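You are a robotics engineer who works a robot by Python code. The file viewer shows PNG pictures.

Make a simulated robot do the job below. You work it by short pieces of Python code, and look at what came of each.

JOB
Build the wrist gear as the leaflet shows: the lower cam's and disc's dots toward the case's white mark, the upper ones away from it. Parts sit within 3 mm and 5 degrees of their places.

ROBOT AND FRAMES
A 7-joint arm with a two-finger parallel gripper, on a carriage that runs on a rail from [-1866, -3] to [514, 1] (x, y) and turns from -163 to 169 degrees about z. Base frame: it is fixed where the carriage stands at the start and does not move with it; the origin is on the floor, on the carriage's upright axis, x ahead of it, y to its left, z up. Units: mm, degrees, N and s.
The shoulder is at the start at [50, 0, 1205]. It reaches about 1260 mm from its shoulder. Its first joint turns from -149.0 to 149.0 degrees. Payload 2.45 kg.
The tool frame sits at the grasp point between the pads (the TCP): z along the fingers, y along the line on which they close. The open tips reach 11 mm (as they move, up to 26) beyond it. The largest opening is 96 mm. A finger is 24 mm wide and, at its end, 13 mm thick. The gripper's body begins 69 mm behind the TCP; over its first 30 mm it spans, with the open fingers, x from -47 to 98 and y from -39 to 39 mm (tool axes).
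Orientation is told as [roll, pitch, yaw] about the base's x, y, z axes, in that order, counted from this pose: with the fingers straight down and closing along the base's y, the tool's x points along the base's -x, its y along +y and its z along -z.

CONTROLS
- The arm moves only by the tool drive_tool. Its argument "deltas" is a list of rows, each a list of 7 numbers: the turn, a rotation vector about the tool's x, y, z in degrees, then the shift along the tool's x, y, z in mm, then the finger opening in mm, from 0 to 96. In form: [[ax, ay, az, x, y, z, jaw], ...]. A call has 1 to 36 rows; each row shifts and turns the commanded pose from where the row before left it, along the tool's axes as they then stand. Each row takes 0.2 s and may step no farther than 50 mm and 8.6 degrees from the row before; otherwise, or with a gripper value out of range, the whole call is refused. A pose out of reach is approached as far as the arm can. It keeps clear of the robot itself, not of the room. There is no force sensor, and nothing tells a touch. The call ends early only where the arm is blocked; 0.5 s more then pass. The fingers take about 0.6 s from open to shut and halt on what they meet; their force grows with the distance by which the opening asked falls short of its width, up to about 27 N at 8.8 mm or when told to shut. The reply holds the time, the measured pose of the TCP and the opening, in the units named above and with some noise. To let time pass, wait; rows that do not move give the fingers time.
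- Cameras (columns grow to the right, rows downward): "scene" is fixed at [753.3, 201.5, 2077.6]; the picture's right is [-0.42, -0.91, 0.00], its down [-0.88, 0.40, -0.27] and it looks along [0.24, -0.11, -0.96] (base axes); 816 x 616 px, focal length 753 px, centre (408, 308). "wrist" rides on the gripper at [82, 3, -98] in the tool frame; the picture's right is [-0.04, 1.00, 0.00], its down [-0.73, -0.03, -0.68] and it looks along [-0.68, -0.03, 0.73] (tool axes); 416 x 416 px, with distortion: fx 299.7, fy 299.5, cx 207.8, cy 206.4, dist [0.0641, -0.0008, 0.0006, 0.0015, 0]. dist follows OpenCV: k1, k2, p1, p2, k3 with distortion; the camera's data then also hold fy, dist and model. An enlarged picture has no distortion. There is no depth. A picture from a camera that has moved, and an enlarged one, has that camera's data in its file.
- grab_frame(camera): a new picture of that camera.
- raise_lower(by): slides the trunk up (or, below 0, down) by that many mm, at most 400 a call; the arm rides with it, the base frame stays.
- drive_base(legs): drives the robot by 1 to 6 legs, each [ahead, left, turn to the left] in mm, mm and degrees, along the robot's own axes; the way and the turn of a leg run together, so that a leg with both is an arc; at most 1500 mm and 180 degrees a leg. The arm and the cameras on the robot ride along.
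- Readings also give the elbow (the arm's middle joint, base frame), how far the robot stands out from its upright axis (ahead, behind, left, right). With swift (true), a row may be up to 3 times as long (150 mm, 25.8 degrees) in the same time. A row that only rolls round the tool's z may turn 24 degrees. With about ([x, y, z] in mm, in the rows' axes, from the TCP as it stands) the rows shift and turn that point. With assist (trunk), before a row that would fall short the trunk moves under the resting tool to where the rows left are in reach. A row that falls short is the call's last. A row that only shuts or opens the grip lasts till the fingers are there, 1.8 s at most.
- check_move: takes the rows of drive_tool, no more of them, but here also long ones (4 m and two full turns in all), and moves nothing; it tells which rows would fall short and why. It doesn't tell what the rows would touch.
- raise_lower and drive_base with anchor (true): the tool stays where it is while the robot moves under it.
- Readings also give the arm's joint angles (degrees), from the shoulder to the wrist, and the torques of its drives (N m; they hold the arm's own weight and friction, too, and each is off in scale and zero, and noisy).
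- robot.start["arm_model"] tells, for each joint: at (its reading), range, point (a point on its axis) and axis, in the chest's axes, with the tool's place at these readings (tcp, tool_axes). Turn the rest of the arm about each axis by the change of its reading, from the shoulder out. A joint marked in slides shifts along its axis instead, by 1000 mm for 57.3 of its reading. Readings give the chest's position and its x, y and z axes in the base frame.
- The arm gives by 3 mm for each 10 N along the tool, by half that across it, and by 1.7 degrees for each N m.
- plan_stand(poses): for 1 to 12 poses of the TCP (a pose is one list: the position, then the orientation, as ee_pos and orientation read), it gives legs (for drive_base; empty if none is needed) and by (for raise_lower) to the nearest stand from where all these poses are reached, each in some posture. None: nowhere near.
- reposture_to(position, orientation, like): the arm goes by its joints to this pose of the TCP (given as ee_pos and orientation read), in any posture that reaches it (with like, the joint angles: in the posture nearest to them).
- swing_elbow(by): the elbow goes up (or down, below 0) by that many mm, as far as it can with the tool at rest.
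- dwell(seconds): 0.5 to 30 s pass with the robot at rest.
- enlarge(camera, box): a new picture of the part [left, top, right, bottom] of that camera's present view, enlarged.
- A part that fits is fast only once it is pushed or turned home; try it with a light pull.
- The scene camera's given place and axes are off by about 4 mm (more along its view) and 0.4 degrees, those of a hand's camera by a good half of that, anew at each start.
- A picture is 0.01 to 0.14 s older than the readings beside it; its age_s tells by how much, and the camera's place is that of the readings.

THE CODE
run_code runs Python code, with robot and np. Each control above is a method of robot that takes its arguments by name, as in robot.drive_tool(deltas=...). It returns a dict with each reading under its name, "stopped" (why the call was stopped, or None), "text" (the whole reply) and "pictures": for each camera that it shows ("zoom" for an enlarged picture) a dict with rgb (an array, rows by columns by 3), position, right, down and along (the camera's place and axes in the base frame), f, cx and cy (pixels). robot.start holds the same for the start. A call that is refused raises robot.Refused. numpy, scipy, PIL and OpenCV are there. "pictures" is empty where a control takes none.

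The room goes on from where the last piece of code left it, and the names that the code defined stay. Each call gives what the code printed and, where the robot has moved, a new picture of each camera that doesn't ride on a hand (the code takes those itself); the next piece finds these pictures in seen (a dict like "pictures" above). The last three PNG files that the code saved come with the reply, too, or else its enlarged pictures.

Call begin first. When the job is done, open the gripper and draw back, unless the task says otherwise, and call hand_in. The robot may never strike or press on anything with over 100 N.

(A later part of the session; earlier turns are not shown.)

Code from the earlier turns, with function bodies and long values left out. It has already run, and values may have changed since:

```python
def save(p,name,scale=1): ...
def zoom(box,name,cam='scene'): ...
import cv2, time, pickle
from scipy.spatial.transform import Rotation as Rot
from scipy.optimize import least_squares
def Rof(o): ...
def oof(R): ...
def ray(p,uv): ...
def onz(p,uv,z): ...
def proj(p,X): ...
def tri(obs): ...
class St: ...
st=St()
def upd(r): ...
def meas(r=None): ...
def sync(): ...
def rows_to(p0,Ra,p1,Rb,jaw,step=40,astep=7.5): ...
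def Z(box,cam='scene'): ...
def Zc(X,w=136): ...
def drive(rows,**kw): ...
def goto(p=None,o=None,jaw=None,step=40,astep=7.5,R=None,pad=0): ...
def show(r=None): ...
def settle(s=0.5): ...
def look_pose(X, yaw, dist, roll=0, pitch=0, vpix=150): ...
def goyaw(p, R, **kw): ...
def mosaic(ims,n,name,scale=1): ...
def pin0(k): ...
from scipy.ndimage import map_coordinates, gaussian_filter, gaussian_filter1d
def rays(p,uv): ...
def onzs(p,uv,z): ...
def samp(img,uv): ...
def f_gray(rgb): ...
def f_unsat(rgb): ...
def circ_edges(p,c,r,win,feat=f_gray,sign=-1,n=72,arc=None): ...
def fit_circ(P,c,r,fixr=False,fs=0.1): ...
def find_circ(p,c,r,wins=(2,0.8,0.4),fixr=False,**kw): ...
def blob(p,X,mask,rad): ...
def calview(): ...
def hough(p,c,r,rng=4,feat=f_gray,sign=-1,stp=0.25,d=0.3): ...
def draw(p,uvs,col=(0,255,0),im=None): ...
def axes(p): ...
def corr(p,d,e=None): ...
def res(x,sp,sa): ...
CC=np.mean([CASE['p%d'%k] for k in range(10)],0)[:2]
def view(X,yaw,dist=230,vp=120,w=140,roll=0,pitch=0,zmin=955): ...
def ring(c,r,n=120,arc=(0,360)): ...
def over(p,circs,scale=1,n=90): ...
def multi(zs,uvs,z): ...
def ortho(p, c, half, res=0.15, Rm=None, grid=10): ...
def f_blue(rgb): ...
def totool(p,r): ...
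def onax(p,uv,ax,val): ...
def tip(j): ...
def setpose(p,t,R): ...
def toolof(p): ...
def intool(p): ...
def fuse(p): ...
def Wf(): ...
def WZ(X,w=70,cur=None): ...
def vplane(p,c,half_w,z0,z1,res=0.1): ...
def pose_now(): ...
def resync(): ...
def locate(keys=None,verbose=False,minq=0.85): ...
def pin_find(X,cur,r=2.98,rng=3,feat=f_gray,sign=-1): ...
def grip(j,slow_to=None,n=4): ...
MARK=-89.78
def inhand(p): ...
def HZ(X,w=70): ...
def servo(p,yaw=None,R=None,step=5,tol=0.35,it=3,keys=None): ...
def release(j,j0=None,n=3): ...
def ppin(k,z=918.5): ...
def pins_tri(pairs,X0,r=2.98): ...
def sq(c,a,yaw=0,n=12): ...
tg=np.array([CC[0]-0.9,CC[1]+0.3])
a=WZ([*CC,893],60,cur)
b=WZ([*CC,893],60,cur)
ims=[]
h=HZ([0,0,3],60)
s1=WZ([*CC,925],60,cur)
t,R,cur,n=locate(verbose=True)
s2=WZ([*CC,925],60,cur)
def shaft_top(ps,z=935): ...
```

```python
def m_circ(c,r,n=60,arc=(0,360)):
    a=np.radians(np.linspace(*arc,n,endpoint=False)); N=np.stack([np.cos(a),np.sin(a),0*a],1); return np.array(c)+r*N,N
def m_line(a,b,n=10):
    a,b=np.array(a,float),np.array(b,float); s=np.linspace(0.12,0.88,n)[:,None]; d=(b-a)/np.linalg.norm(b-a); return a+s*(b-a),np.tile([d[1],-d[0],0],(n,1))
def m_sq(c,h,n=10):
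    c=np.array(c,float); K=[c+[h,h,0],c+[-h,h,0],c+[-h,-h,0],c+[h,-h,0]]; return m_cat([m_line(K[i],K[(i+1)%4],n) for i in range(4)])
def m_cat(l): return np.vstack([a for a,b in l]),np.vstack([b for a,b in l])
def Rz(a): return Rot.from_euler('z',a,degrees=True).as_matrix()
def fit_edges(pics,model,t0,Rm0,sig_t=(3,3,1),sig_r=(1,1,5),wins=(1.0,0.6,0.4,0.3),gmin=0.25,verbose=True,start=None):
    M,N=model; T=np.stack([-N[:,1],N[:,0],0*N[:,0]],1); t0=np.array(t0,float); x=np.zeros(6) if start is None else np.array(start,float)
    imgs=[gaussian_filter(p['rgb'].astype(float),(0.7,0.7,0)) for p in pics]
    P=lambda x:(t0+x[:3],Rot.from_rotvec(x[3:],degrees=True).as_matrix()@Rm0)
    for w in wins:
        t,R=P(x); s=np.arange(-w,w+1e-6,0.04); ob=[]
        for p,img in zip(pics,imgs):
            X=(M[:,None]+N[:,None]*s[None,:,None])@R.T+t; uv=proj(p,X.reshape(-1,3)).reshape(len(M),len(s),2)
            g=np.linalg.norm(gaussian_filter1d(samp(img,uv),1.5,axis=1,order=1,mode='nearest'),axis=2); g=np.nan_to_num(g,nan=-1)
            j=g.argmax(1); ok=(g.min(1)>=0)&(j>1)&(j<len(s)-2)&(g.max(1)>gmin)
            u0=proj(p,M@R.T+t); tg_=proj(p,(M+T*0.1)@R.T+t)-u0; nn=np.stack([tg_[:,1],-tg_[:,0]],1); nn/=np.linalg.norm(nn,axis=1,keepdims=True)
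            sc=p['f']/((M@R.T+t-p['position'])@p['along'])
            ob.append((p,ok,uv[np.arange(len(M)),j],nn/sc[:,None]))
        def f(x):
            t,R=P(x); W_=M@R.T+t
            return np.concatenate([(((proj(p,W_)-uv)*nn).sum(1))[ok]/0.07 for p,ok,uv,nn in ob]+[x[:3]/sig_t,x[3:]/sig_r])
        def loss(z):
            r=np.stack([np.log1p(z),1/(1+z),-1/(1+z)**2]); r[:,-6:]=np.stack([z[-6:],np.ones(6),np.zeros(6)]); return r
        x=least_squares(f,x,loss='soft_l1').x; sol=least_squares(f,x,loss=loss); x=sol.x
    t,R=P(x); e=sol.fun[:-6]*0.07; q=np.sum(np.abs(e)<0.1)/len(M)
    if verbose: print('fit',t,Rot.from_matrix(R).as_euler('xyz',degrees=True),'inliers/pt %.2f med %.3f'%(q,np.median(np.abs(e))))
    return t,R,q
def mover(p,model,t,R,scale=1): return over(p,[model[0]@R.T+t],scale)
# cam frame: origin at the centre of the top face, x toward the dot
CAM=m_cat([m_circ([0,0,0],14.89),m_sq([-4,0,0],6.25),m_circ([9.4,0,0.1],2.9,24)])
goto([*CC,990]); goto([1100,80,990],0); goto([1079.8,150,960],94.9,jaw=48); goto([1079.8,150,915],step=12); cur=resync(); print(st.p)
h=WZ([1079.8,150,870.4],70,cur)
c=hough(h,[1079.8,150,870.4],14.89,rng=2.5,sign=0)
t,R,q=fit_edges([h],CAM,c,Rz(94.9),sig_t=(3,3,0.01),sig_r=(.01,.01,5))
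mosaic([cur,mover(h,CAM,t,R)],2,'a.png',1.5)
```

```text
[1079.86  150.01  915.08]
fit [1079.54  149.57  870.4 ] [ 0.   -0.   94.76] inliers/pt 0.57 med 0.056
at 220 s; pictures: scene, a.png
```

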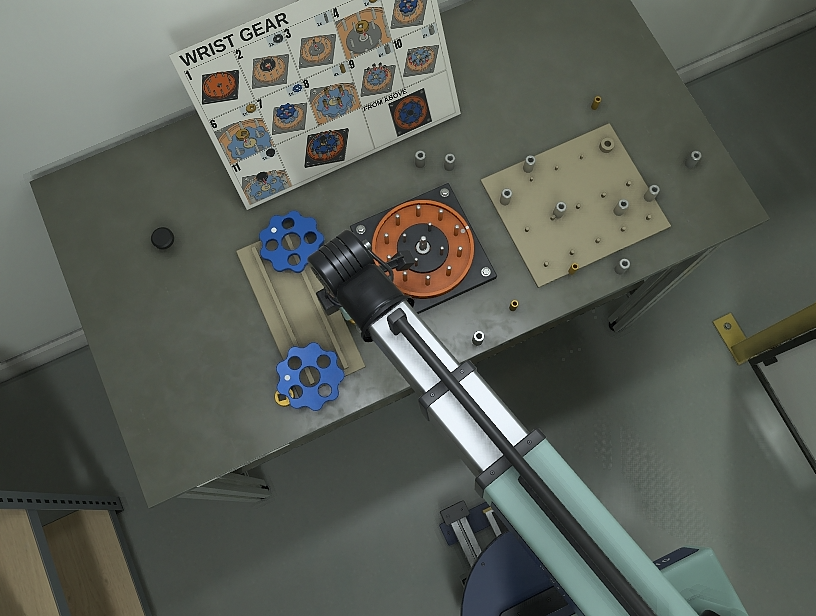

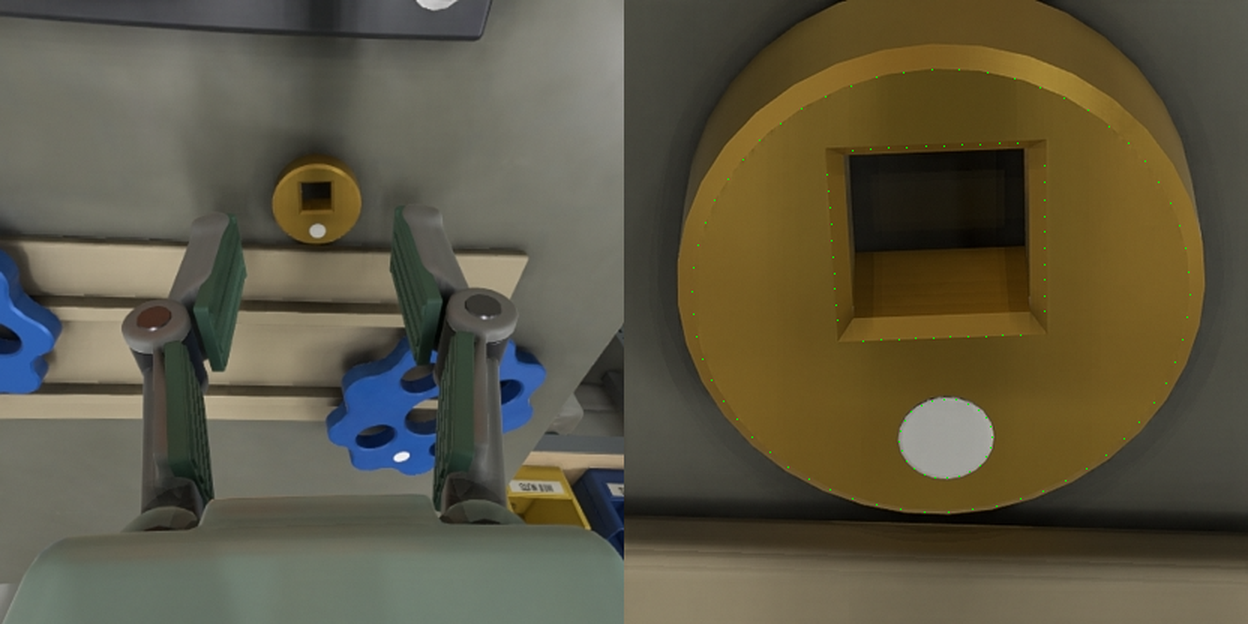

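```python
goto([1079.54,149.57,900],94.8,jaw=44,step=6); settle(); print(st.last['joint torques'][:2]); goto([1079.54,149.57,888],step=3); settle(); print(st.last['joint torques'][:2]); w0=Wf()
print(grip(20,30)); w1=Wf(); show(); print(st.last['joint torques'][:2])
goto(st.p+[0,0,20],step=5); goto(st.p+[0,0,80],step=20); settle(); w2=Wf()
h=HZ([0,0,-17.6],100); c=hough(h,[0,0,-17.6],14.89,rng=2.5,sign=0)
tc,Rc,q=fit_edges([h],CAM,c,np.eye(3),sig_t=(3,3,0.7),sig_r=(1,1,5))
mosaic([w0,w1,w2,mover(h,CAM,tc,Rc)],4,'a.png')
```

```text
[2.47, 20.07]
[2.36, 19.88]
31.4
t 226.0 pos [1080.4, 150.9, 888.2] ori [-0.2, 0.2, 94.9] open 31.4 | cmd [1079.54  149.57  888.  ] [ 0.   0.  94.8]
[2.38, 19.56]
fit [ -0.5   -0.17 -18.18] [-0.09  0.12  0.06] inliers/pt 0.69 med 0.061
at 229 s; pictures: scene, a.png
```

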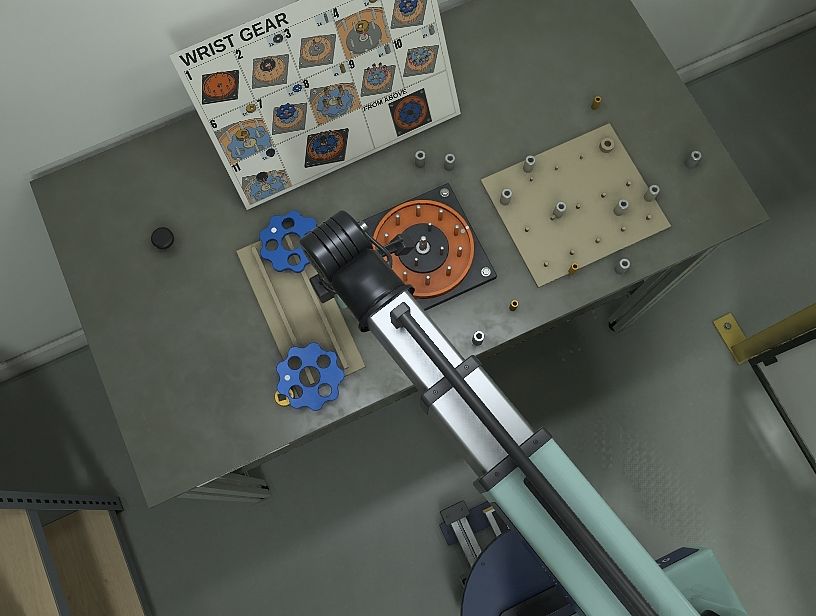

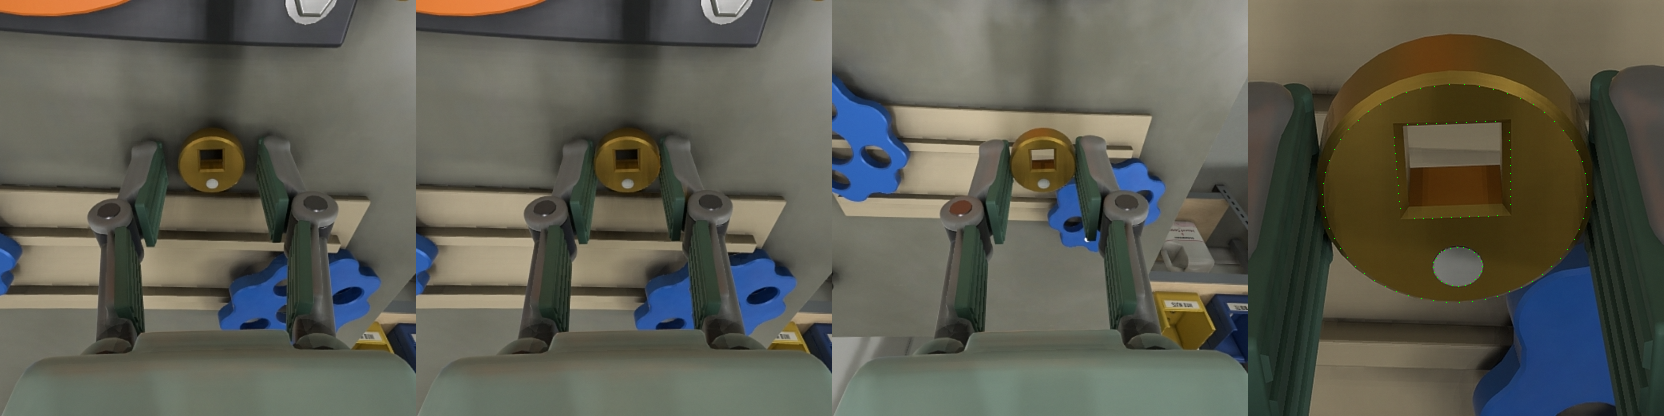

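```python
def descend(z1,step=2.0,thr=2.0,verbose=True):
    base=None; log=[]
    while st.p[2]>z1+1e-6:
        r=goto([st.p[0],st.p[1],max(z1,st.p[2]-step)]); tq=r['joint torques'][1]; log.append((round(float(st.p[2]),1),tq))
        if r['stopped']: break
        if base is None: base=tq
        elif tq<base-thr: 
            if verbose: print('contact',log)
            return False
        else: base=max(tq,0.8*base+0.2*tq) if tq>base-0.5 else base
    if verbose: print('free',log)
    return True
goto([st.p[0],st.p[1],985],step=15); goto([1105,75,985],0,astep=6)
hole=tc+Rc@[-4,0,0]; tg=np.array([1133.2,1.9])-(Rz(MARK)@hole)[:2]
goto([*tg,985],MARK,astep=6); cur=servo([*tg,967],MARK)
h=HZ([0,0,-22],100); fit_edges([h],CAM,tc,Rc,sig_t=(3,3,0.7),sig_r=(1,1,5))
mosaic([cur,h],2,'a.png',1.4)
```

```text
err [0.19 1.   0.4 ] [-0.02  0.01 -0.01] 7
  err [-0.21  0.08  0.21] [-0.02 -0.   -0.  ] 6
fit [ -0.31  -0.15 -18.5 ] [ 0.15  0.15 -0.12] inliers/pt 0.76 med 0.065
at 239 s; pictures: scene, a.png
```

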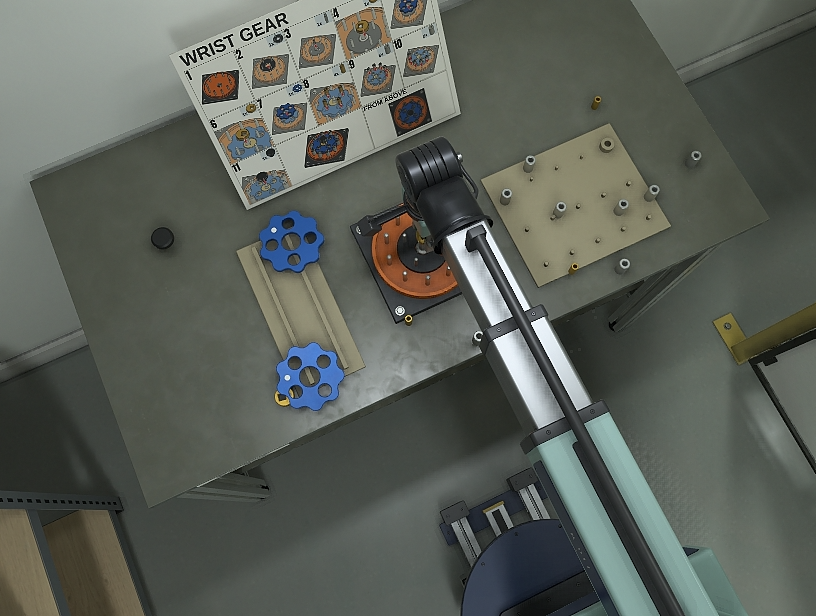

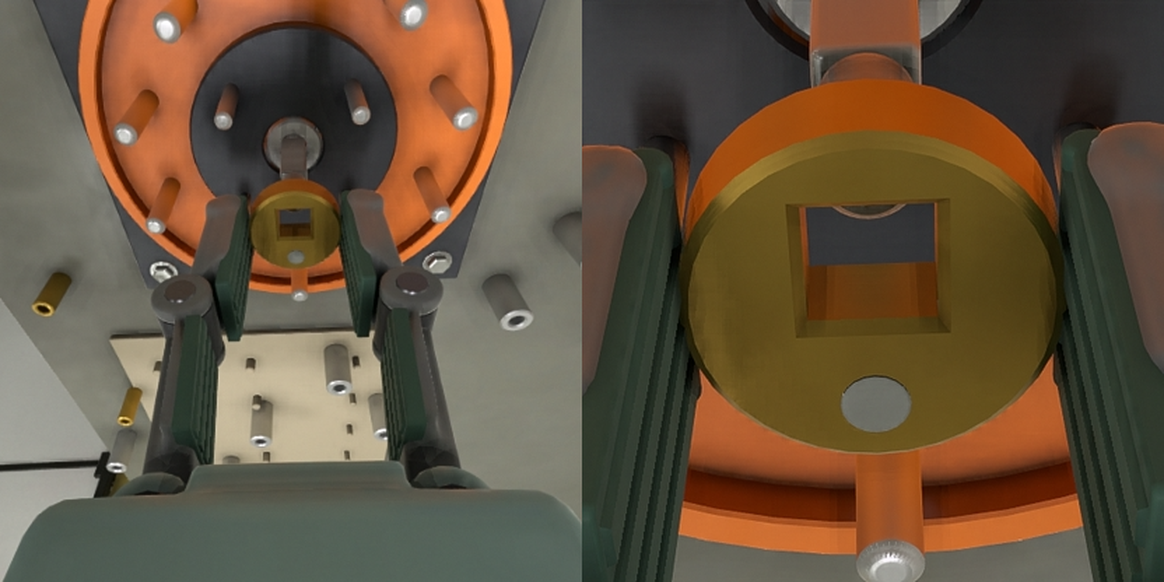

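```python
ok=descend(954); settle(); h1=HZ([0,0,-20],80); t,R,cur,n=locate(); print(t-st.p)
if ok: ok=descend(942,1.5); settle()
h2=HZ([0,0,-20],80); t,R,cur,n=locate(); print(t-st.p)
mosaic([h1,h2,cur],3,'a.png',1.2)
```

```text
free [(965.2, 20.97), (963.2, 21.02), (961.2, 21.8), (959.2, 21.1), (957.2, 20.87), (955.2, 20.81), (954.0, 21.03)]
[ 0.37 -0.22 -0.01]
free [(952.5, 20.96), (951.0, 20.91), (949.5, 20.87), (948.0, 20.76), (946.5, 20.71), (945.0, 21.0), (943.5, 20.82), (942.0, 20.98)]
[ 0.6  -0.32  0.44]
at 248 s; pictures: scene, a.png
```

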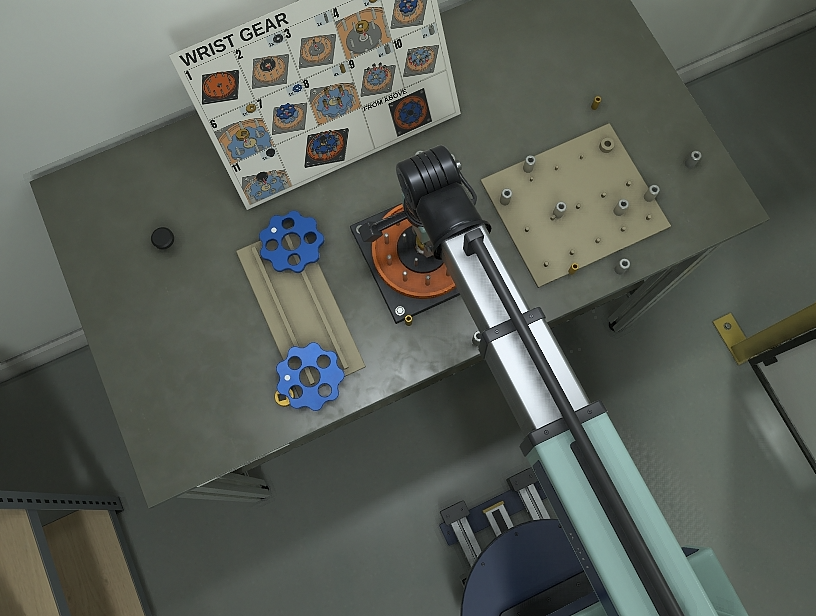

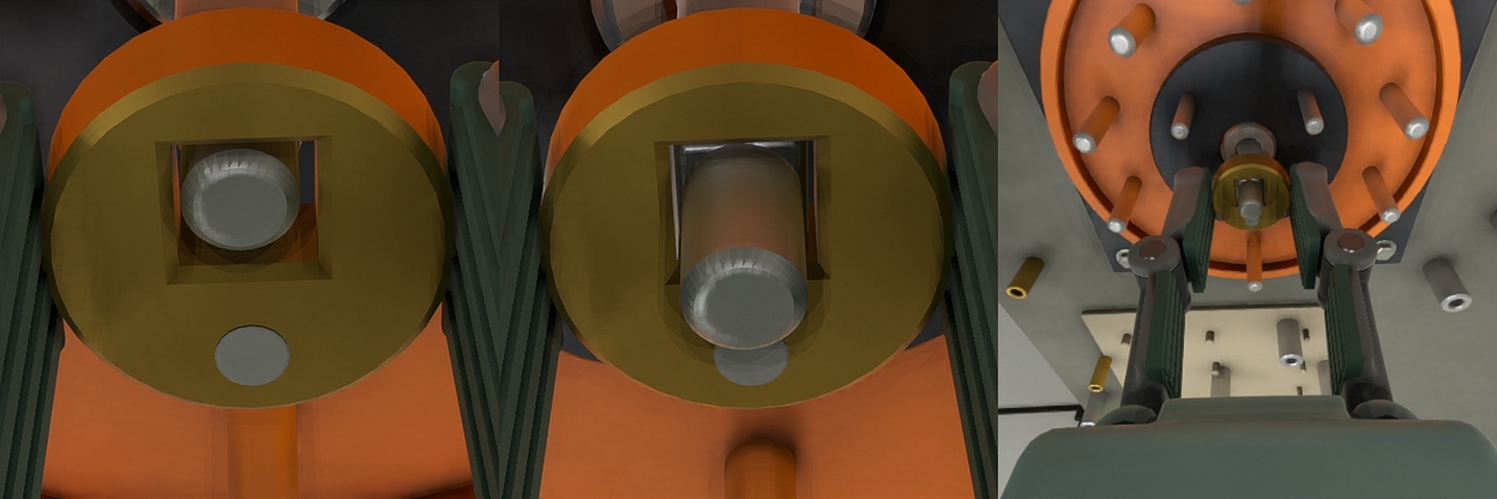

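```python
st.p=st.p+[0.4,-0.2,0]; goto([*tg,940])
ok=descend(923,3); 
if ok: ok=descend(918,1,thr=1.3)
settle(); t,R,cur,n=locate(); print(t,t-st.p,oof(R)); h2=HZ([0,0,-20],100); mosaic([h2,cur],2,'a.png',1.2)
```

```text
free [(937.0, 20.91), (934.0, 20.61), (931.0, 20.73), (928.0, 20.88), (925.0, 20.8), (923.0, 20.78)]
contact [(922.0, 20.91), (921.0, 20.82), (920.0, 20.93), (919.0, 19.09)]
[1133.28   -2.83  920.64] [-0.12 -0.23  1.64] [ -0.06   0.03 -89.8 ]
at 254 s; pictures: scene, a.png
```

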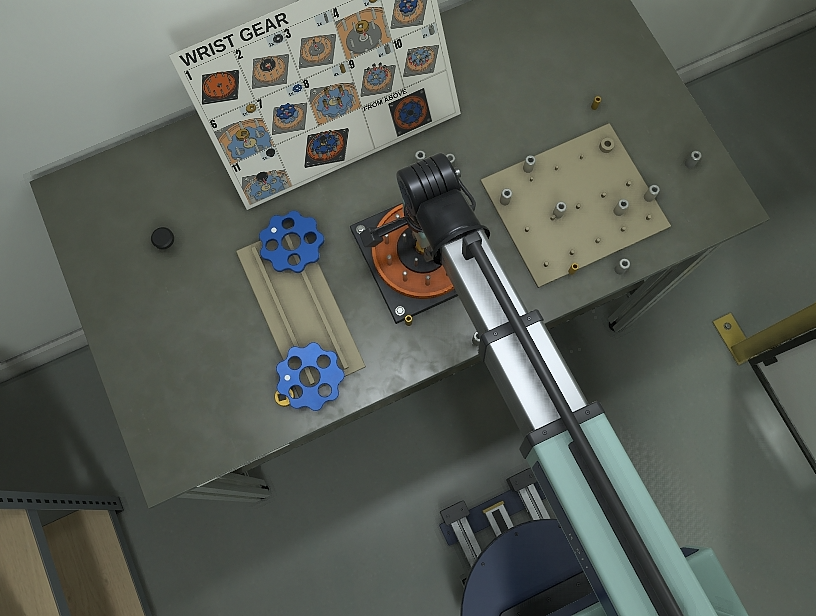

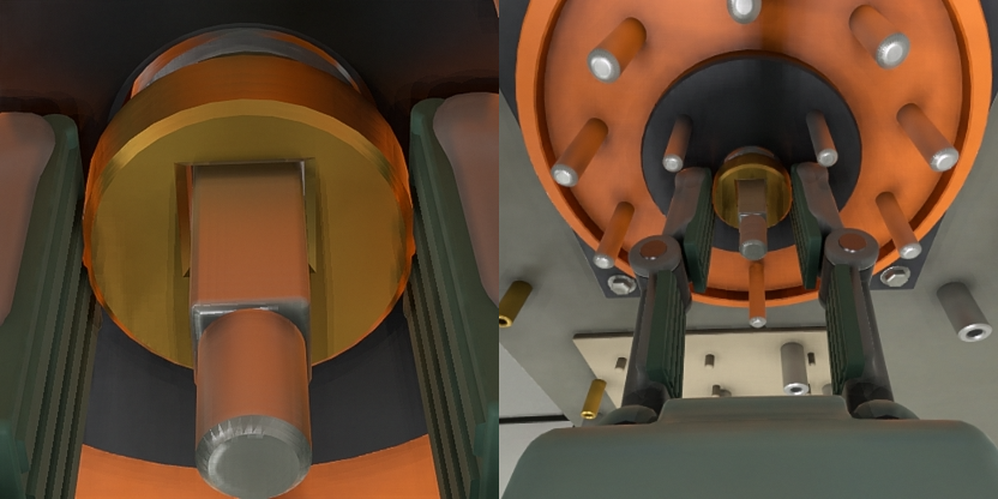

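```python
goto(st.p+[0,0,1]); release(42,28); goto([*tg,970],step=8); goto(jaw=70); settle()
t,R,cur,n=locate(verbose=True); st.p,st.R=t,R; a=WZ([CC[0],CC[1]-4,902],70,cur)
goto([*CC,970],20); settle(); t,R,cur,n=locate(verbose=True); st.p,st.R=t,R; b=WZ([CC[0],CC[1]-4,902],70,cur)
CAMC=m_cat([m_circ([0,0,0],14.89),m_circ([9.4,0,0.1],2.9,24),m_sq([-4,0,0],6.25)])
t,R,q=fit_edges([a,b],CAMC,[CC[0],CC[1]-4,902],Rz(MARK),sig_t=(3,3,3))
for p in (a,b): print(find_circ(p,t,14.89,wins=(.3,.3),sign=0)[:3])
mosaic([mover(a,CAMC,t,R),mover(b,CAMC,t,R)],2,'a.png',1.5)
```

```text
locate ['p0', 'p3', 'p6', 'p7'] dx [-0.58  0.29 -0.17 -0.04  0.01 -0.01] rms 0.14
locate ['p0', 'p2', 'p3', 'p6', 'p7', 'p9', 'dot'] dx [-0.51 -0.47 -0.44 -0.    0.05 -0.  ] rms 0.11
fit [1133.11   -2.98  901.36] [  0.27  -0.52 -89.54] inliers/pt 1.32 med 0.059
(array([1133.11,   -2.99,  901.36]), np.float64(14.937013472891008), 0.9166666666666666)
(array([1133.16,   -2.94,  901.36]), np.float64(14.945158123833322), 0.875)
at 264 s; pictures: scene, a.png
```

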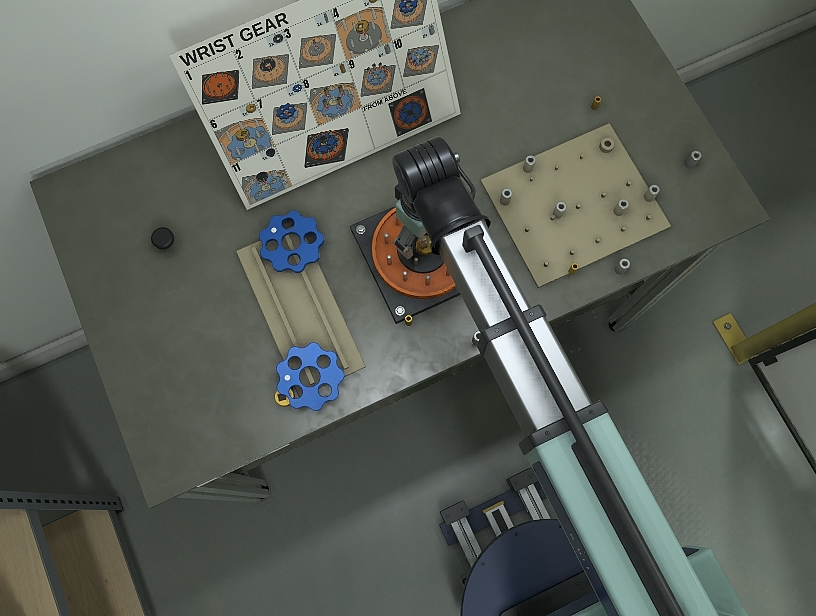

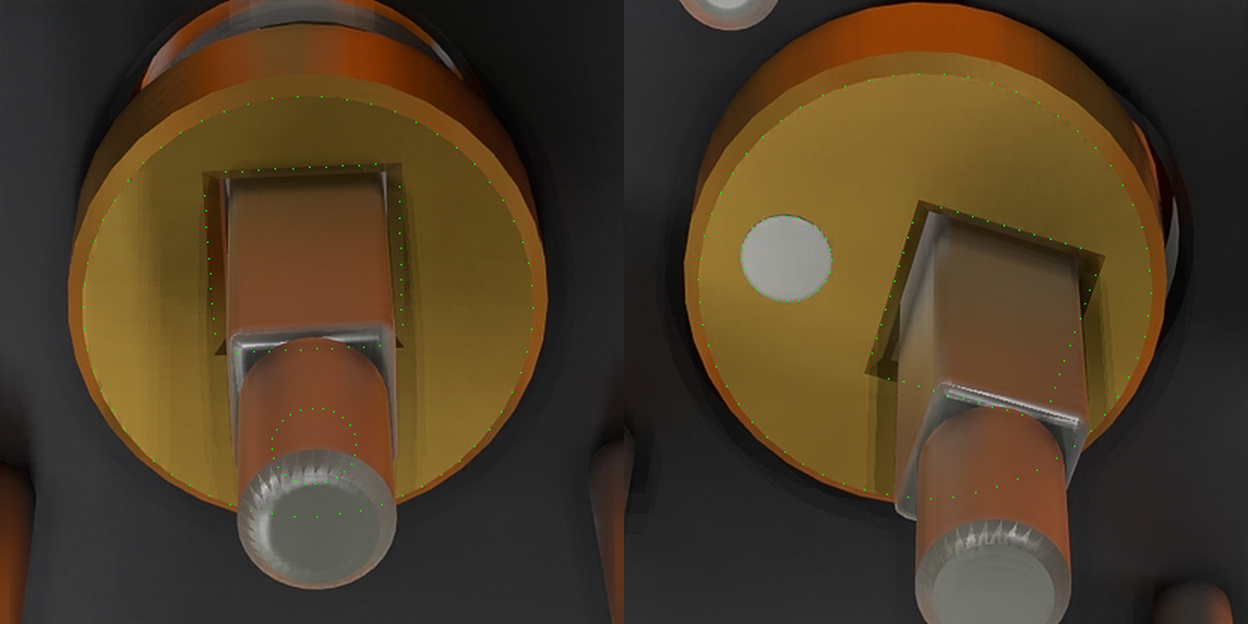

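```python
CAM=m_cat([m_circ([0,0,0],14.94),m_sq([-4,0,0],6.27),m_circ([9.43,0,0.1],2.91,24)])
cam1=(t.copy(),R.copy())
def cyc(rr,n=270,Rp=61.9,e=4.0,z=0):
    t=np.linspace(0,2*np.pi,n,endpoint=False); P=Rp*np.exp(1j*t)-e*np.exp(10j*t); d=1j*Rp*np.exp(1j*t)-10j*e*np.exp(10j*t); N=-1j*d/np.abs(d); P=P-rr*N
    return np.stack([P.real,P.imag,0*t+z],1),np.stack([N.real,N.imag,0*t],1)
HOLES=[33*np.array([np.cos(a),np.sin(a),0]) for a in np.radians([45,135,225,315])]
def mk_disc(rr=11.4,rc=17.4,rh=11.6,rd=4.5,xd=36): 
    return m_cat([cyc(rr),m_circ([0,0,0],rc,60)]+[m_circ(h,rh,40) for h in HOLES]+[m_circ([xd,0,0.1],rd,30)])
DISC=mk_disc()
goto([*CC,1000]); goto([1241,199,1000],0,jaw=96)
DA2=[]
for yaw in (0,-75,80):
    p,R=look_pose([1241,199.3,883],yaw,190,0,0,125); goyaw(p,R); cur=resync()
    DA2.append([cur]+[WZ([1241+a,199.3+b,883],110,cur) for a,b in((25,25),(25,-25),(-25,25),(-25,-25))])
ims=[]
for v in DA2:
    c=hough(v[1],[1241,199.3,883],0.1,rng=0.1) 
    t,R,q=fit_edges(v[1:],DISC,[1241.1,199.3,882.9],Rz(31.7),sig_t=(3,3,0.7),sig_r=(2,2,5),wins=(1.5,1,.6,.4,.3))
    ims.append((t,R))
mosaic([mover(p,DISC,*ims[0]) for p in DA2[0][1:]],2,'a.png',1.6)
```

```text
fit [1239.74  199.01  886.73] [ 0.34  0.51 31.28] inliers/pt 0.42 med 0.130
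fit [1240.92  199.99  885.06] [ 0.21 -0.21 31.42] inliers/pt 0.47 med 0.120
fit [1241.74  197.85  886.07] [-0.22  0.36 31.18] inliers/pt 0.47 med 0.123
at 276 s; pictures: scene, a.png
```

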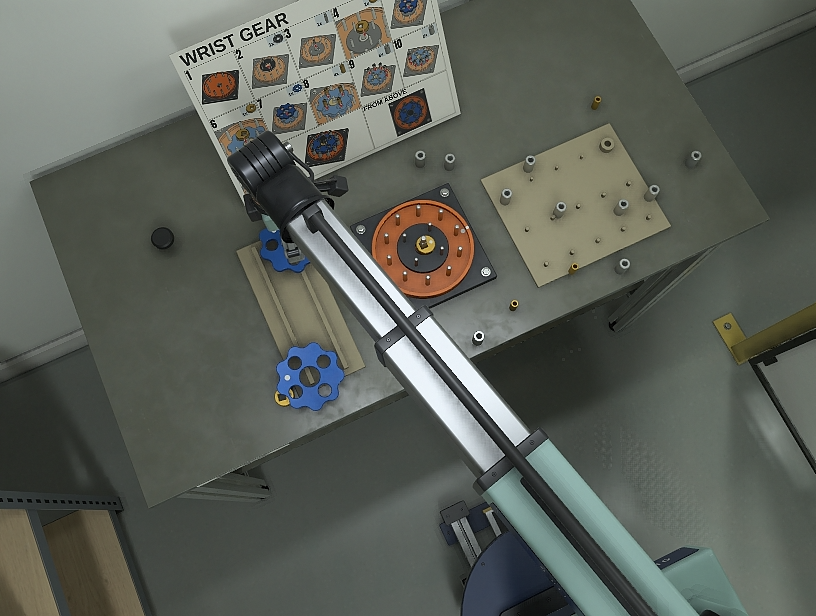

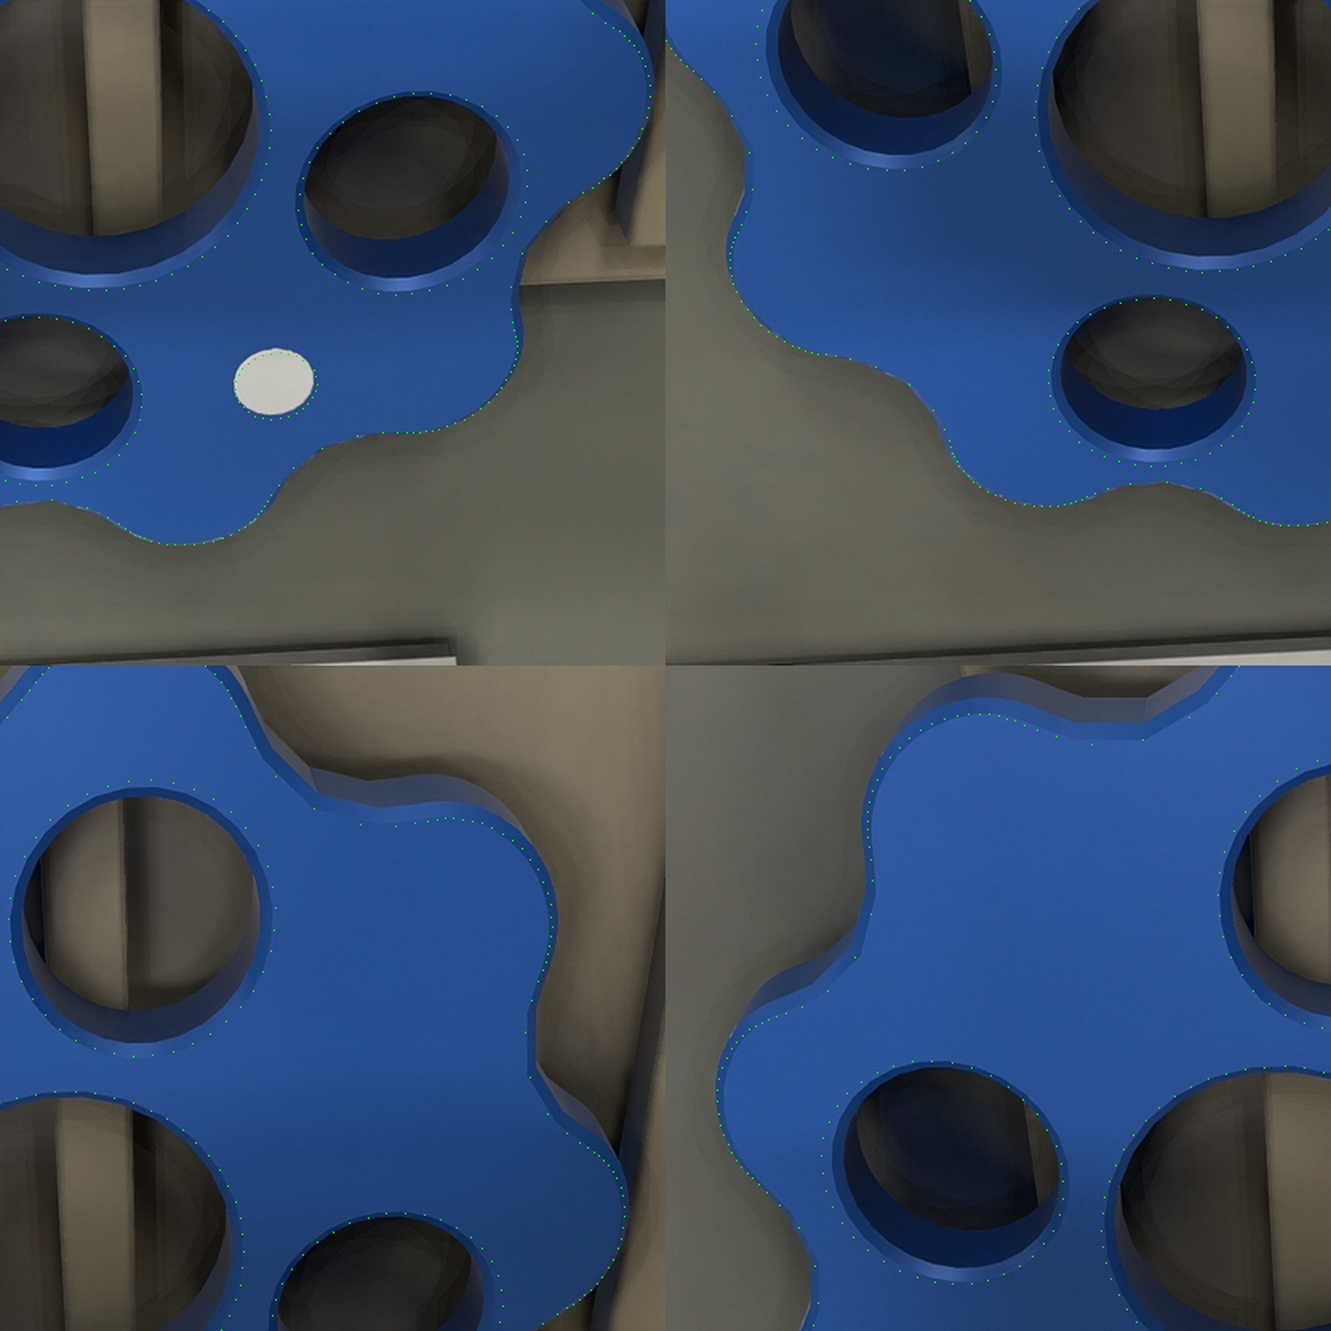

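```python
DP=np.array([10.4,16.4,10.5,33,10,36,4.5,4.0])  # rr, centre hole, small hole, hole circle, thickness, dot x, dot r, e
def disc_pts(dp,camloc):
    rr,rc,rh,Rh,T,xd,rd,e=dp
    parts=[cyc(rr,e=e)]+[(lambda m:(m[0],-m[1]))(m_circ(c,r,n)) for c,r,n in [([0,0,0],rc,60)]+[(h*Rh/33,rh,40) for h in HOLES]]
    M,N=m_cat(parts); v=camloc-M; s=(N*v).sum(1)/v[:,2]
    M=M.copy(); M[:,2]=np.where(s>0,-(T-1),-1)
    top=s<-1; M[top]-=N[top]; M[top,2]=0
    bot=s>1; M[bot]-=N[bot]; M[bot,2]=-T
    Md,Nd=m_circ([xd,0,0.15],rd,30)
    return np.vstack([M,Md]),np.vstack([N,-Nd])
def fit_disc(groups,poses,dp=None,freedp=False,sig_t=(3,3,1),sig_r=(2,2,5),wins=(1.5,1,.5,.3),verbose=True):
    dp=(DP if dp is None else dp).copy(); G=len(groups); x=np.zeros(6*G+(8 if freedp else 0))
    imgs=[[gaussian_filter(f_blue(p['rgb']),0.6) for p in g] for g in groups]
    def P(x,g): return poses[g][0]+x[6*g:6*g+3],Rot.from_rotvec(x[6*g+3:6*g+6],degrees=True).as_matrix()@poses[g][1]
    D=lambda x: dp+x[6*G:] if freedp else dp
    for w in wins:
        ob=[];s=np.arange(-w,w+1e-6,0.04)
        for g in range(G):
            t,R=P(x,g); cl=R.T@(groups[g][0]['position']-t); M,N=disc_pts(D(x),cl); T=np.stack([-N[:,1],N[:,0],0*N[:,0]],1)
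            for p,img in zip(groups[g],imgs[g]):
                X=(M[:,None]+N[:,None]*s[None,:,None])@R.T+t; uv=proj(p,X.reshape(-1,3)).reshape(len(M),len(s),2)
                v=samp(img,uv); gr=np.nan_to_num(-gaussian_filter1d(v,1.5,axis=1,order=1,mode='nearest'),nan=-1e6); j=gr.argmax(1)
                ok=(gr.min(1)>-1e5)&(j>1)&(j<len(s)-2)&(gr.max(1)>3)
                u0=proj(p,M@R.T+t); tg_=proj(p,(M+T*0.1)@R.T+t)-u0; nn=np.stack([tg_[:,1],-tg_[:,0]],1); nn/=np.linalg.norm(nn,axis=1,keepdims=True)
                sc=p['f']/((M@R.T+t-p['position'])@p['along']); ob.append((g,cl,p,ok,uv[np.arange(len(M)),j],nn/sc[:,None]))
        npri=len(x)
        def f(x):
            out=[];cache={}
            for g,cl,p,ok,uv,nn in ob:
                if g not in cache: t,R=P(x,g); cache[g]=disc_pts(D(x),cl)[0]@R.T+t
                out.append(((proj(p,cache[g][ok])-uv[ok])*nn[ok]).sum(1)/0.08)
            pri=[x[6*g:6*g+6]/np.r_[sig_t,sig_r]*5 for g in range(G)]+([x[6*G:]/1.] if freedp else [])
            return np.concatenate(out+pri)
        def loss(z):
            r=np.stack([np.log1p(z),1/(1+z),-1/(1+z)**2]); r[:,-npri:]=np.stack([z[-npri:],np.ones(npri),np.zeros(npri)]); return r
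        x=least_squares(f,x,loss='soft_l1',max_nfev=15).x; sol=least_squares(f,x,loss=loss,max_nfev=25); x=sol.x
    e=sol.fun[:-npri]*0.08; out=[P(x,g) for g in range(G)]
    if verbose:
        for t,R in out: print('disc',t,Rot.from_matrix(R).as_euler('xyz',degrees=True))
        print('  n',len(e),'med %.3f'%np.median(np.abs(e)),D(x) if freedp else '')
    return out,D(x)
def dover(p,t,R,scale=1): return over(p,[disc_pts(DP,R.T@(p['position']-t))[0]@R.T+t],scale)
po=[(np.array([1241.2,199.1,883.]),Rz(31.3))]*3
out,dp=fit_disc([v[1:] for v in DA2],po,freedp=True,sig_t=(3,3,0.3))
DP=dp
mosaic([dover(p,*out[0]) for p in DA2[0][1:]],2,'a.png',1.6)
```

```text
disc [1241.3   199.07  883.28] [-0.09 -0.   31.24]
disc [1241.32  198.93  882.6 ] [ 0.14  0.06 31.31]
disc [1242.16  199.12  883.21] [-0.14  0.01 31.31]
  n 2016 med 0.060 [ 9.73 16.38 10.49 32.94  9.71 35.95  4.56  3.9 ]
at 276 s; pictures: a.png
```

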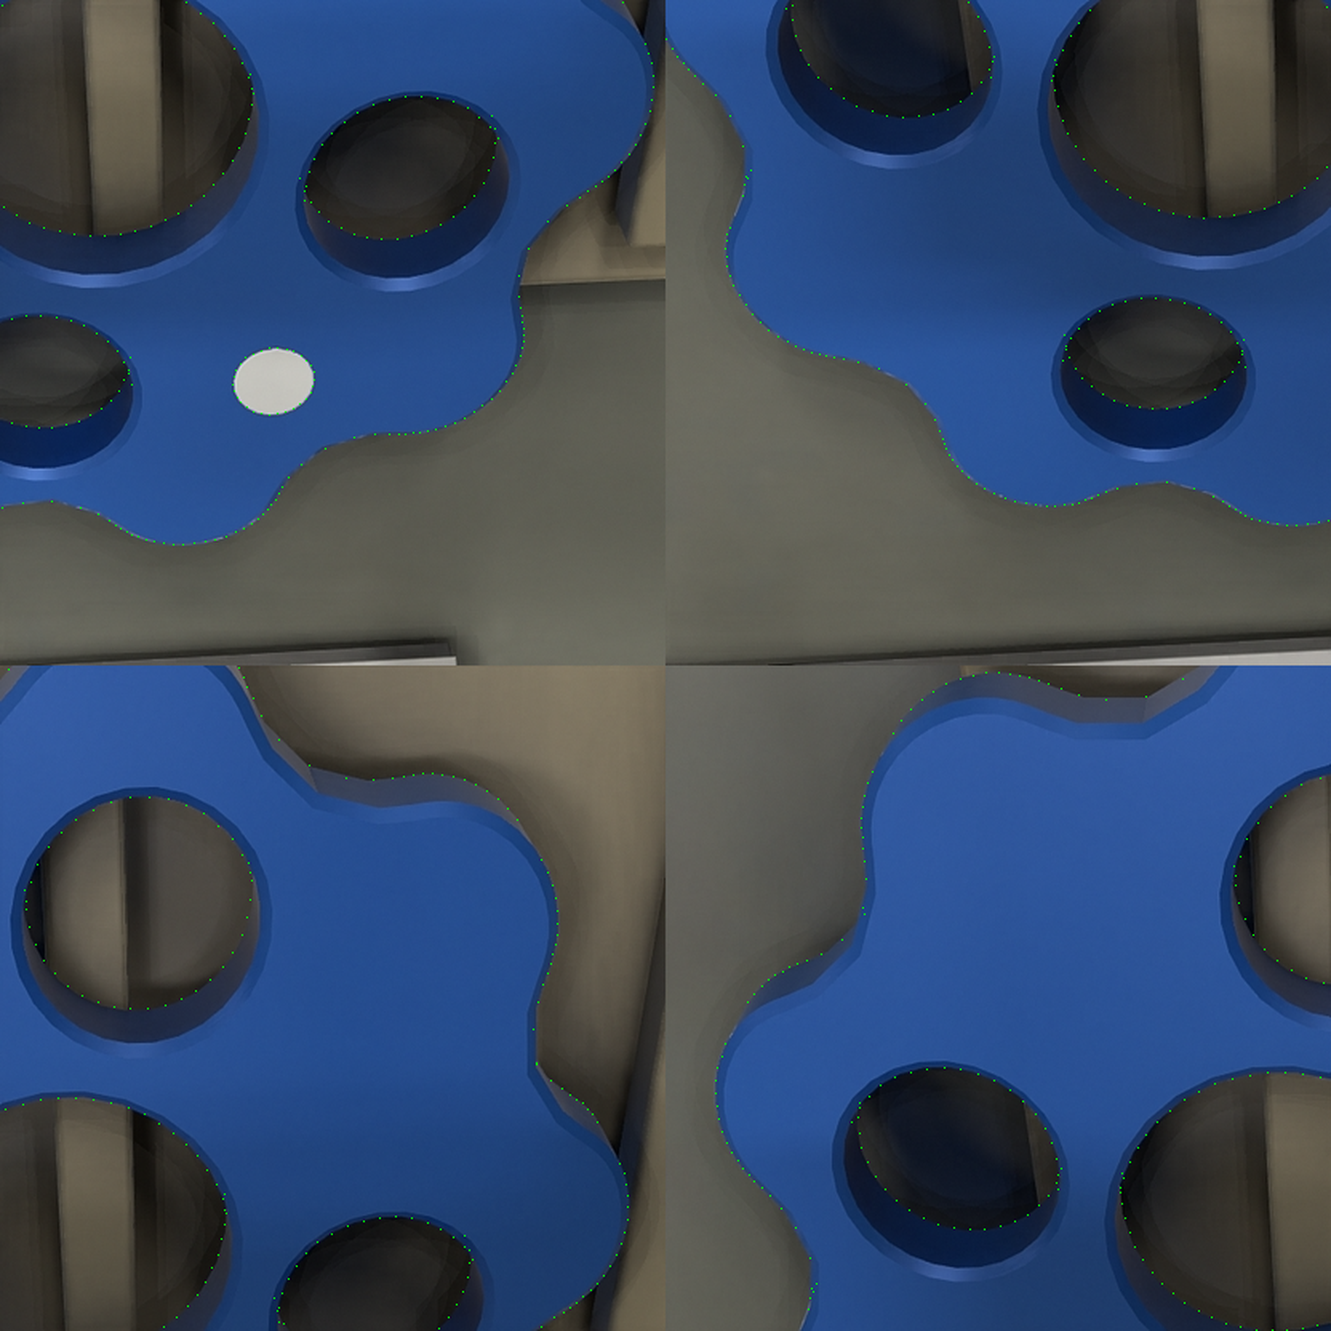

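```python
O=cyc(DP[0],n=3600,e=DP[7])[0][:,:2]
def rot2(a): return Rz(a)[:2,:2]
L=O@rot2(-180).T
for x in np.arange(14,48,2.):
    m=np.abs(L[:,0]-x)<0.15; print(x,L[m,1].max().round(2),end=' | ')
print()
def grasp_eval(th,d,thick=13,extra=0):
    # th: direction (disc frame, from the dot) of the hand's offset; d: offset of the pad centre
    L=O@rot2(-th).T; m=np.abs(L[:,0]-d)<=11.75
    up=L[m][L[m,1].argmax()]; lo=L[m][L[m,1].argmin()]
    pins=(np.array([[61.9*np.cos(a)-4.8,61.9*np.sin(a)] for a in np.radians(np.arange(10)*36)]))@rot2(-th).T
    cl=[]
    for y0,y1 in((up[1],up[1]+thick+extra),(lo[1]-thick-extra,lo[1])):
        dx=np.maximum(np.abs(pins[:,0]-d)-12,0); dy=np.maximum(np.maximum(y0-pins[:,1],pins[:,1]-y1),0); cl.append(np.hypot(dx,dy).min()-4)
    return up,lo,up[1]-lo[1],cl
for th in (180,140,100,60,20):
    for d in (33,35,37,39,41,43):
        up,lo,w,cl=grasp_eval(th,d); print(th,d,up,lo,round(w,1),np.round(cl,1),np.round(grasp_eval(th,d,extra=2)[3],1))
```

```text
14.0 53.69 | 16.0 52.27 | 18.0 49.83 | 20.0 46.05 | 22.0 43.43 | 24.0 41.95 | 26.0 40.98 | 28.0 40.42 | 30.0 40.24 | 32.0 40.31 | 34.0 40.39 | 36.0 40.22 | 38.0 39.68 | 40.0 38.71 | 42.0 37.2 | 44.0 34.76 | 46.0 15.22 | 
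180 33 [21.29 44.12] [ 21.29 -44.12] 88.2 [-2.3 -2.3] [-4. -4.]
180 35 [23.42 42.25] [ 23.42 -42.25] 84.5 [-0.4 -0.4] [-2.4 -2.4]
180 37 [25.39 41.18] [ 25.39 -41.18] 82.4 [0.8 0.8] [-1.1 -1.1]
180 39 [27.34 40.55] [ 27.34 -40.55] 81.1 [1.7 1.7] [0.5 0.5]
180 41 [33.92 40.39] [ 33.92 -40.39] 80.8 [0.4 0.4] [0.4 0.4]
180 43 [33.92 40.39] [ 33.92 -40.39] 80.8 [0. 0.] [0. 0.]
140 33 [21.29 44.12] [ 21.29 -44.12] 88.2 [ 2.2 -4. ] [ 0.7 -4. ]
140 35 [23.42 42.25] [ 23.42 -42.25] 84.5 [ 0.1 -4. ] [ 0.1 -4. ]
140 37 [25.39 41.18] [ 25.39 -41.18] 82.4 [-1.9 -3.9] [-1.9 -4. ]
140 39 [27.34 40.55] [ 27.34 -40.55] 81.1 [-3.9 -3.2] [-3.9 -3.9]
140 41 [33.92 40.39] [ 33.92 -40.39] 80.8 [-4.  -1.7] [-4.  -1.9]
140 43 [33.92 40.39] [ 33.92 -40.39] 80.8 [-4.   0.2] [-4.   0.1]
100 33 [21.29 44.12] [ 21.29 -44.12] 88.2 [-3.6 -4. ] [-3.6 -4. ]
100 35 [23.42 42.25] [ 23.42 -42.25] 84.5 [-4. -4.] [-4. -4.]
100 37 [25.39 41.18] [ 25.39 -41.18] 82.4 [-4. -4.] [-4. -4.]
100 39 [27.34 40.55] [ 27.34 -40.55] 81.1 [-4. -4.] [-4. -4.]
100 41 [33.92 40.39] [ 33.92 -40.39] 80.8 [-4. -3.] [-4. -3.]
100 43 [33.92 40.39] [ 33.92 -40.39] 80.8 [-4. -1.] [-4. -1.]
60 33 [21.29 44.12] [ 21.29 -44.12] 88.2 [-4. -4.] [-4. -4.]
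60 35 [23.42 42.25] [ 23.42 -42.25] 84.5 [-4. -4.] [-4. -4.]
60 37 [25.39 41.18] [ 25.39 -41.18] 82.4 [-4. -4.] [-4. -4.]
60 39 [27.34 40.55] [ 27.34 -40.55] 81.1 [-4. -4.] [-4. -4.]
60 41 [33.92 40.39] [ 33.92 -40.39] 80.8 [-4.  -3.6] [-4.  -3.6]
60 43 [33.92 40.39] [ 33.92 -40.39] 80.8 [-4.  -1.6] [-4.  -1.6]
20 33 [21.29 44.12] [ 21.29 -44.12] 88.2 [-4. -4.] [-4. -4.]
20 35 [23.42 42.25] [ 23.42 -42.25] 84.5 [-4. -4.] [-4. -4.]
20 37 [25.39 41.18] [ 25.39 -41.18] 82.4 [-4. -4.] [-4. -4.]
20 39 [27.34 40.55] [ 27.34 -40.55] 81.1 [-4. -4.] [-4. -4.]
20 41 [33.92 40.39] [ 33.92 -40.39] 80.8 [-4. -4.] [-4. -4.]
20 43 [33.92 40.39] [ 33.92 -40.39] 80.8 [-4.  -3.1] [-4.  -3.1]
at 276 s; pictures: none, as the robot has not moved
```

```python
print(tip(81),tip(88))
cA=np.array([1241.5,199.0,883.0]); yA=31.3
g=cA-Rz(yA)@[39,0,0]
goto([g[0],g[1],960],yA,jaw=90); goto([g[0],g[1],915],step=10); cur=resync(); print(st.p)
def disc_zooms(t,R,cur,w=100):
    return [WZ(t+R@[a,b,0],w,cur) for a,b in((25,25),(25,-25),(-25,25),(-25,-25))]
zs=disc_zooms(cA,Rz(yA),cur)
(o,),_=fit_disc([zs],[(cA,Rz(yA))],sig_t=(3,3,2))
mosaic([cur]+[dover(p,*o) for p in zs],3,'a.png')
```

```text
16.88774031935732 14.392726671576064
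[1207.3   179.76  915.66]
disc [1240.77  199.62  883.56] [-0.1  -0.09 31.32]
  n 571 med 0.050
at 280 s; pictures: scene, a.png
```

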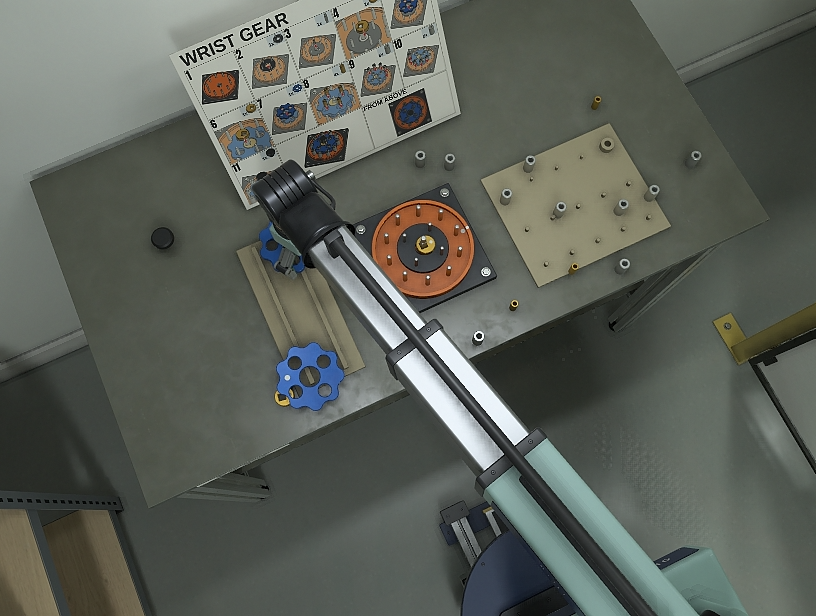

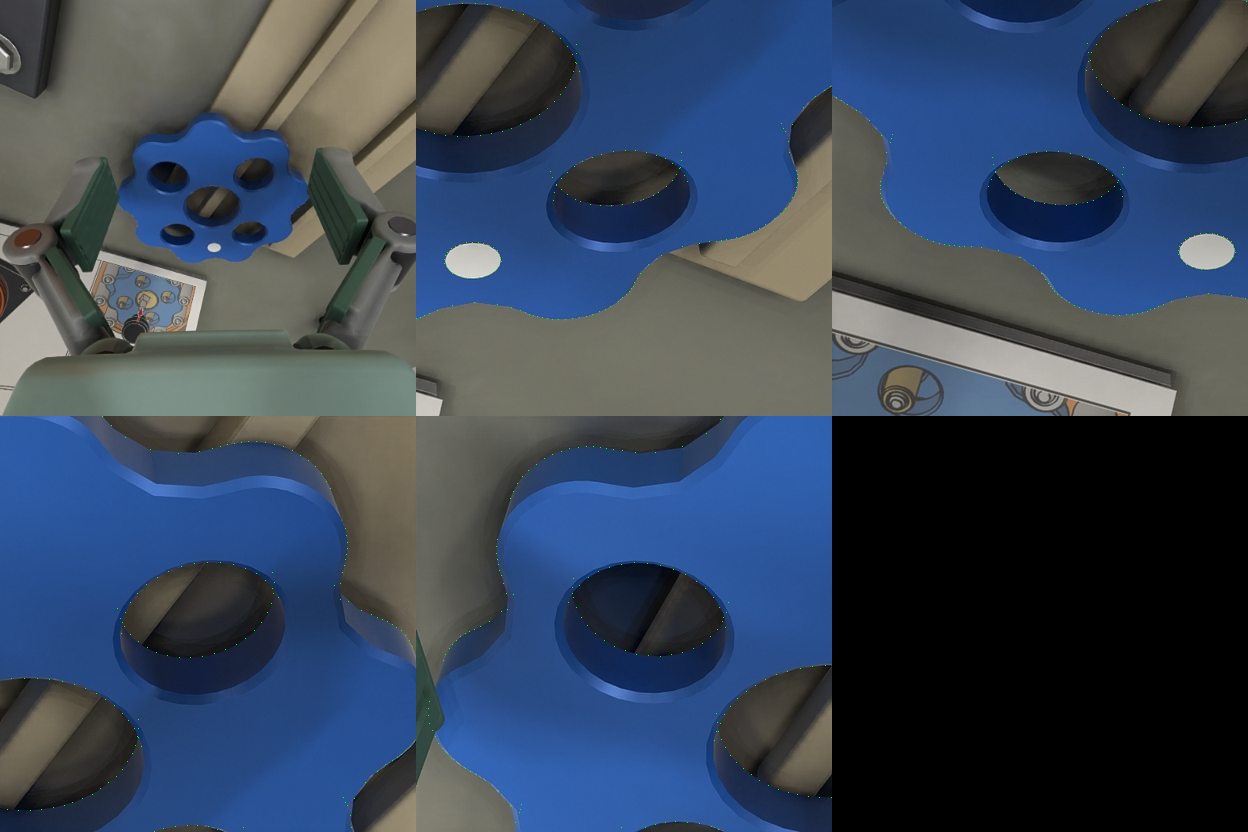

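```python
g=o[0]+Rz(31.3)@[-39,0,8.3]; goto([g[0],g[1],905],31.3,step=4); goto(g,step=3); settle(); print(st.last['joint torques'][:2])
def disc_inhand(t,R,verbose=True,**kw):
    zs=[HZ(t+R@[a,b,0],110) for a,b in((25,25),(25,-25),(-28,27),(-28,-27))]
    (o,),_=fit_disc([zs],[(np.array(t,float),R)],verbose=verbose,**{**dict(sig_t=(3,3,2),sig_r=(3,3,5)),**kw}); return o,zs
oh,zs=disc_inhand(np.array([39,0,-8.3]),np.eye(3))
mosaic([Wf()]+[dover(p,*oh) for p in zs],3,'a.png')
```

```text
[2.46, 24.17]
disc [39.02 -0.52 -8.02] [-0.07  0.02 -0.17]
  n 552 med 0.055
at 283 s; pictures: scene, a.png
```

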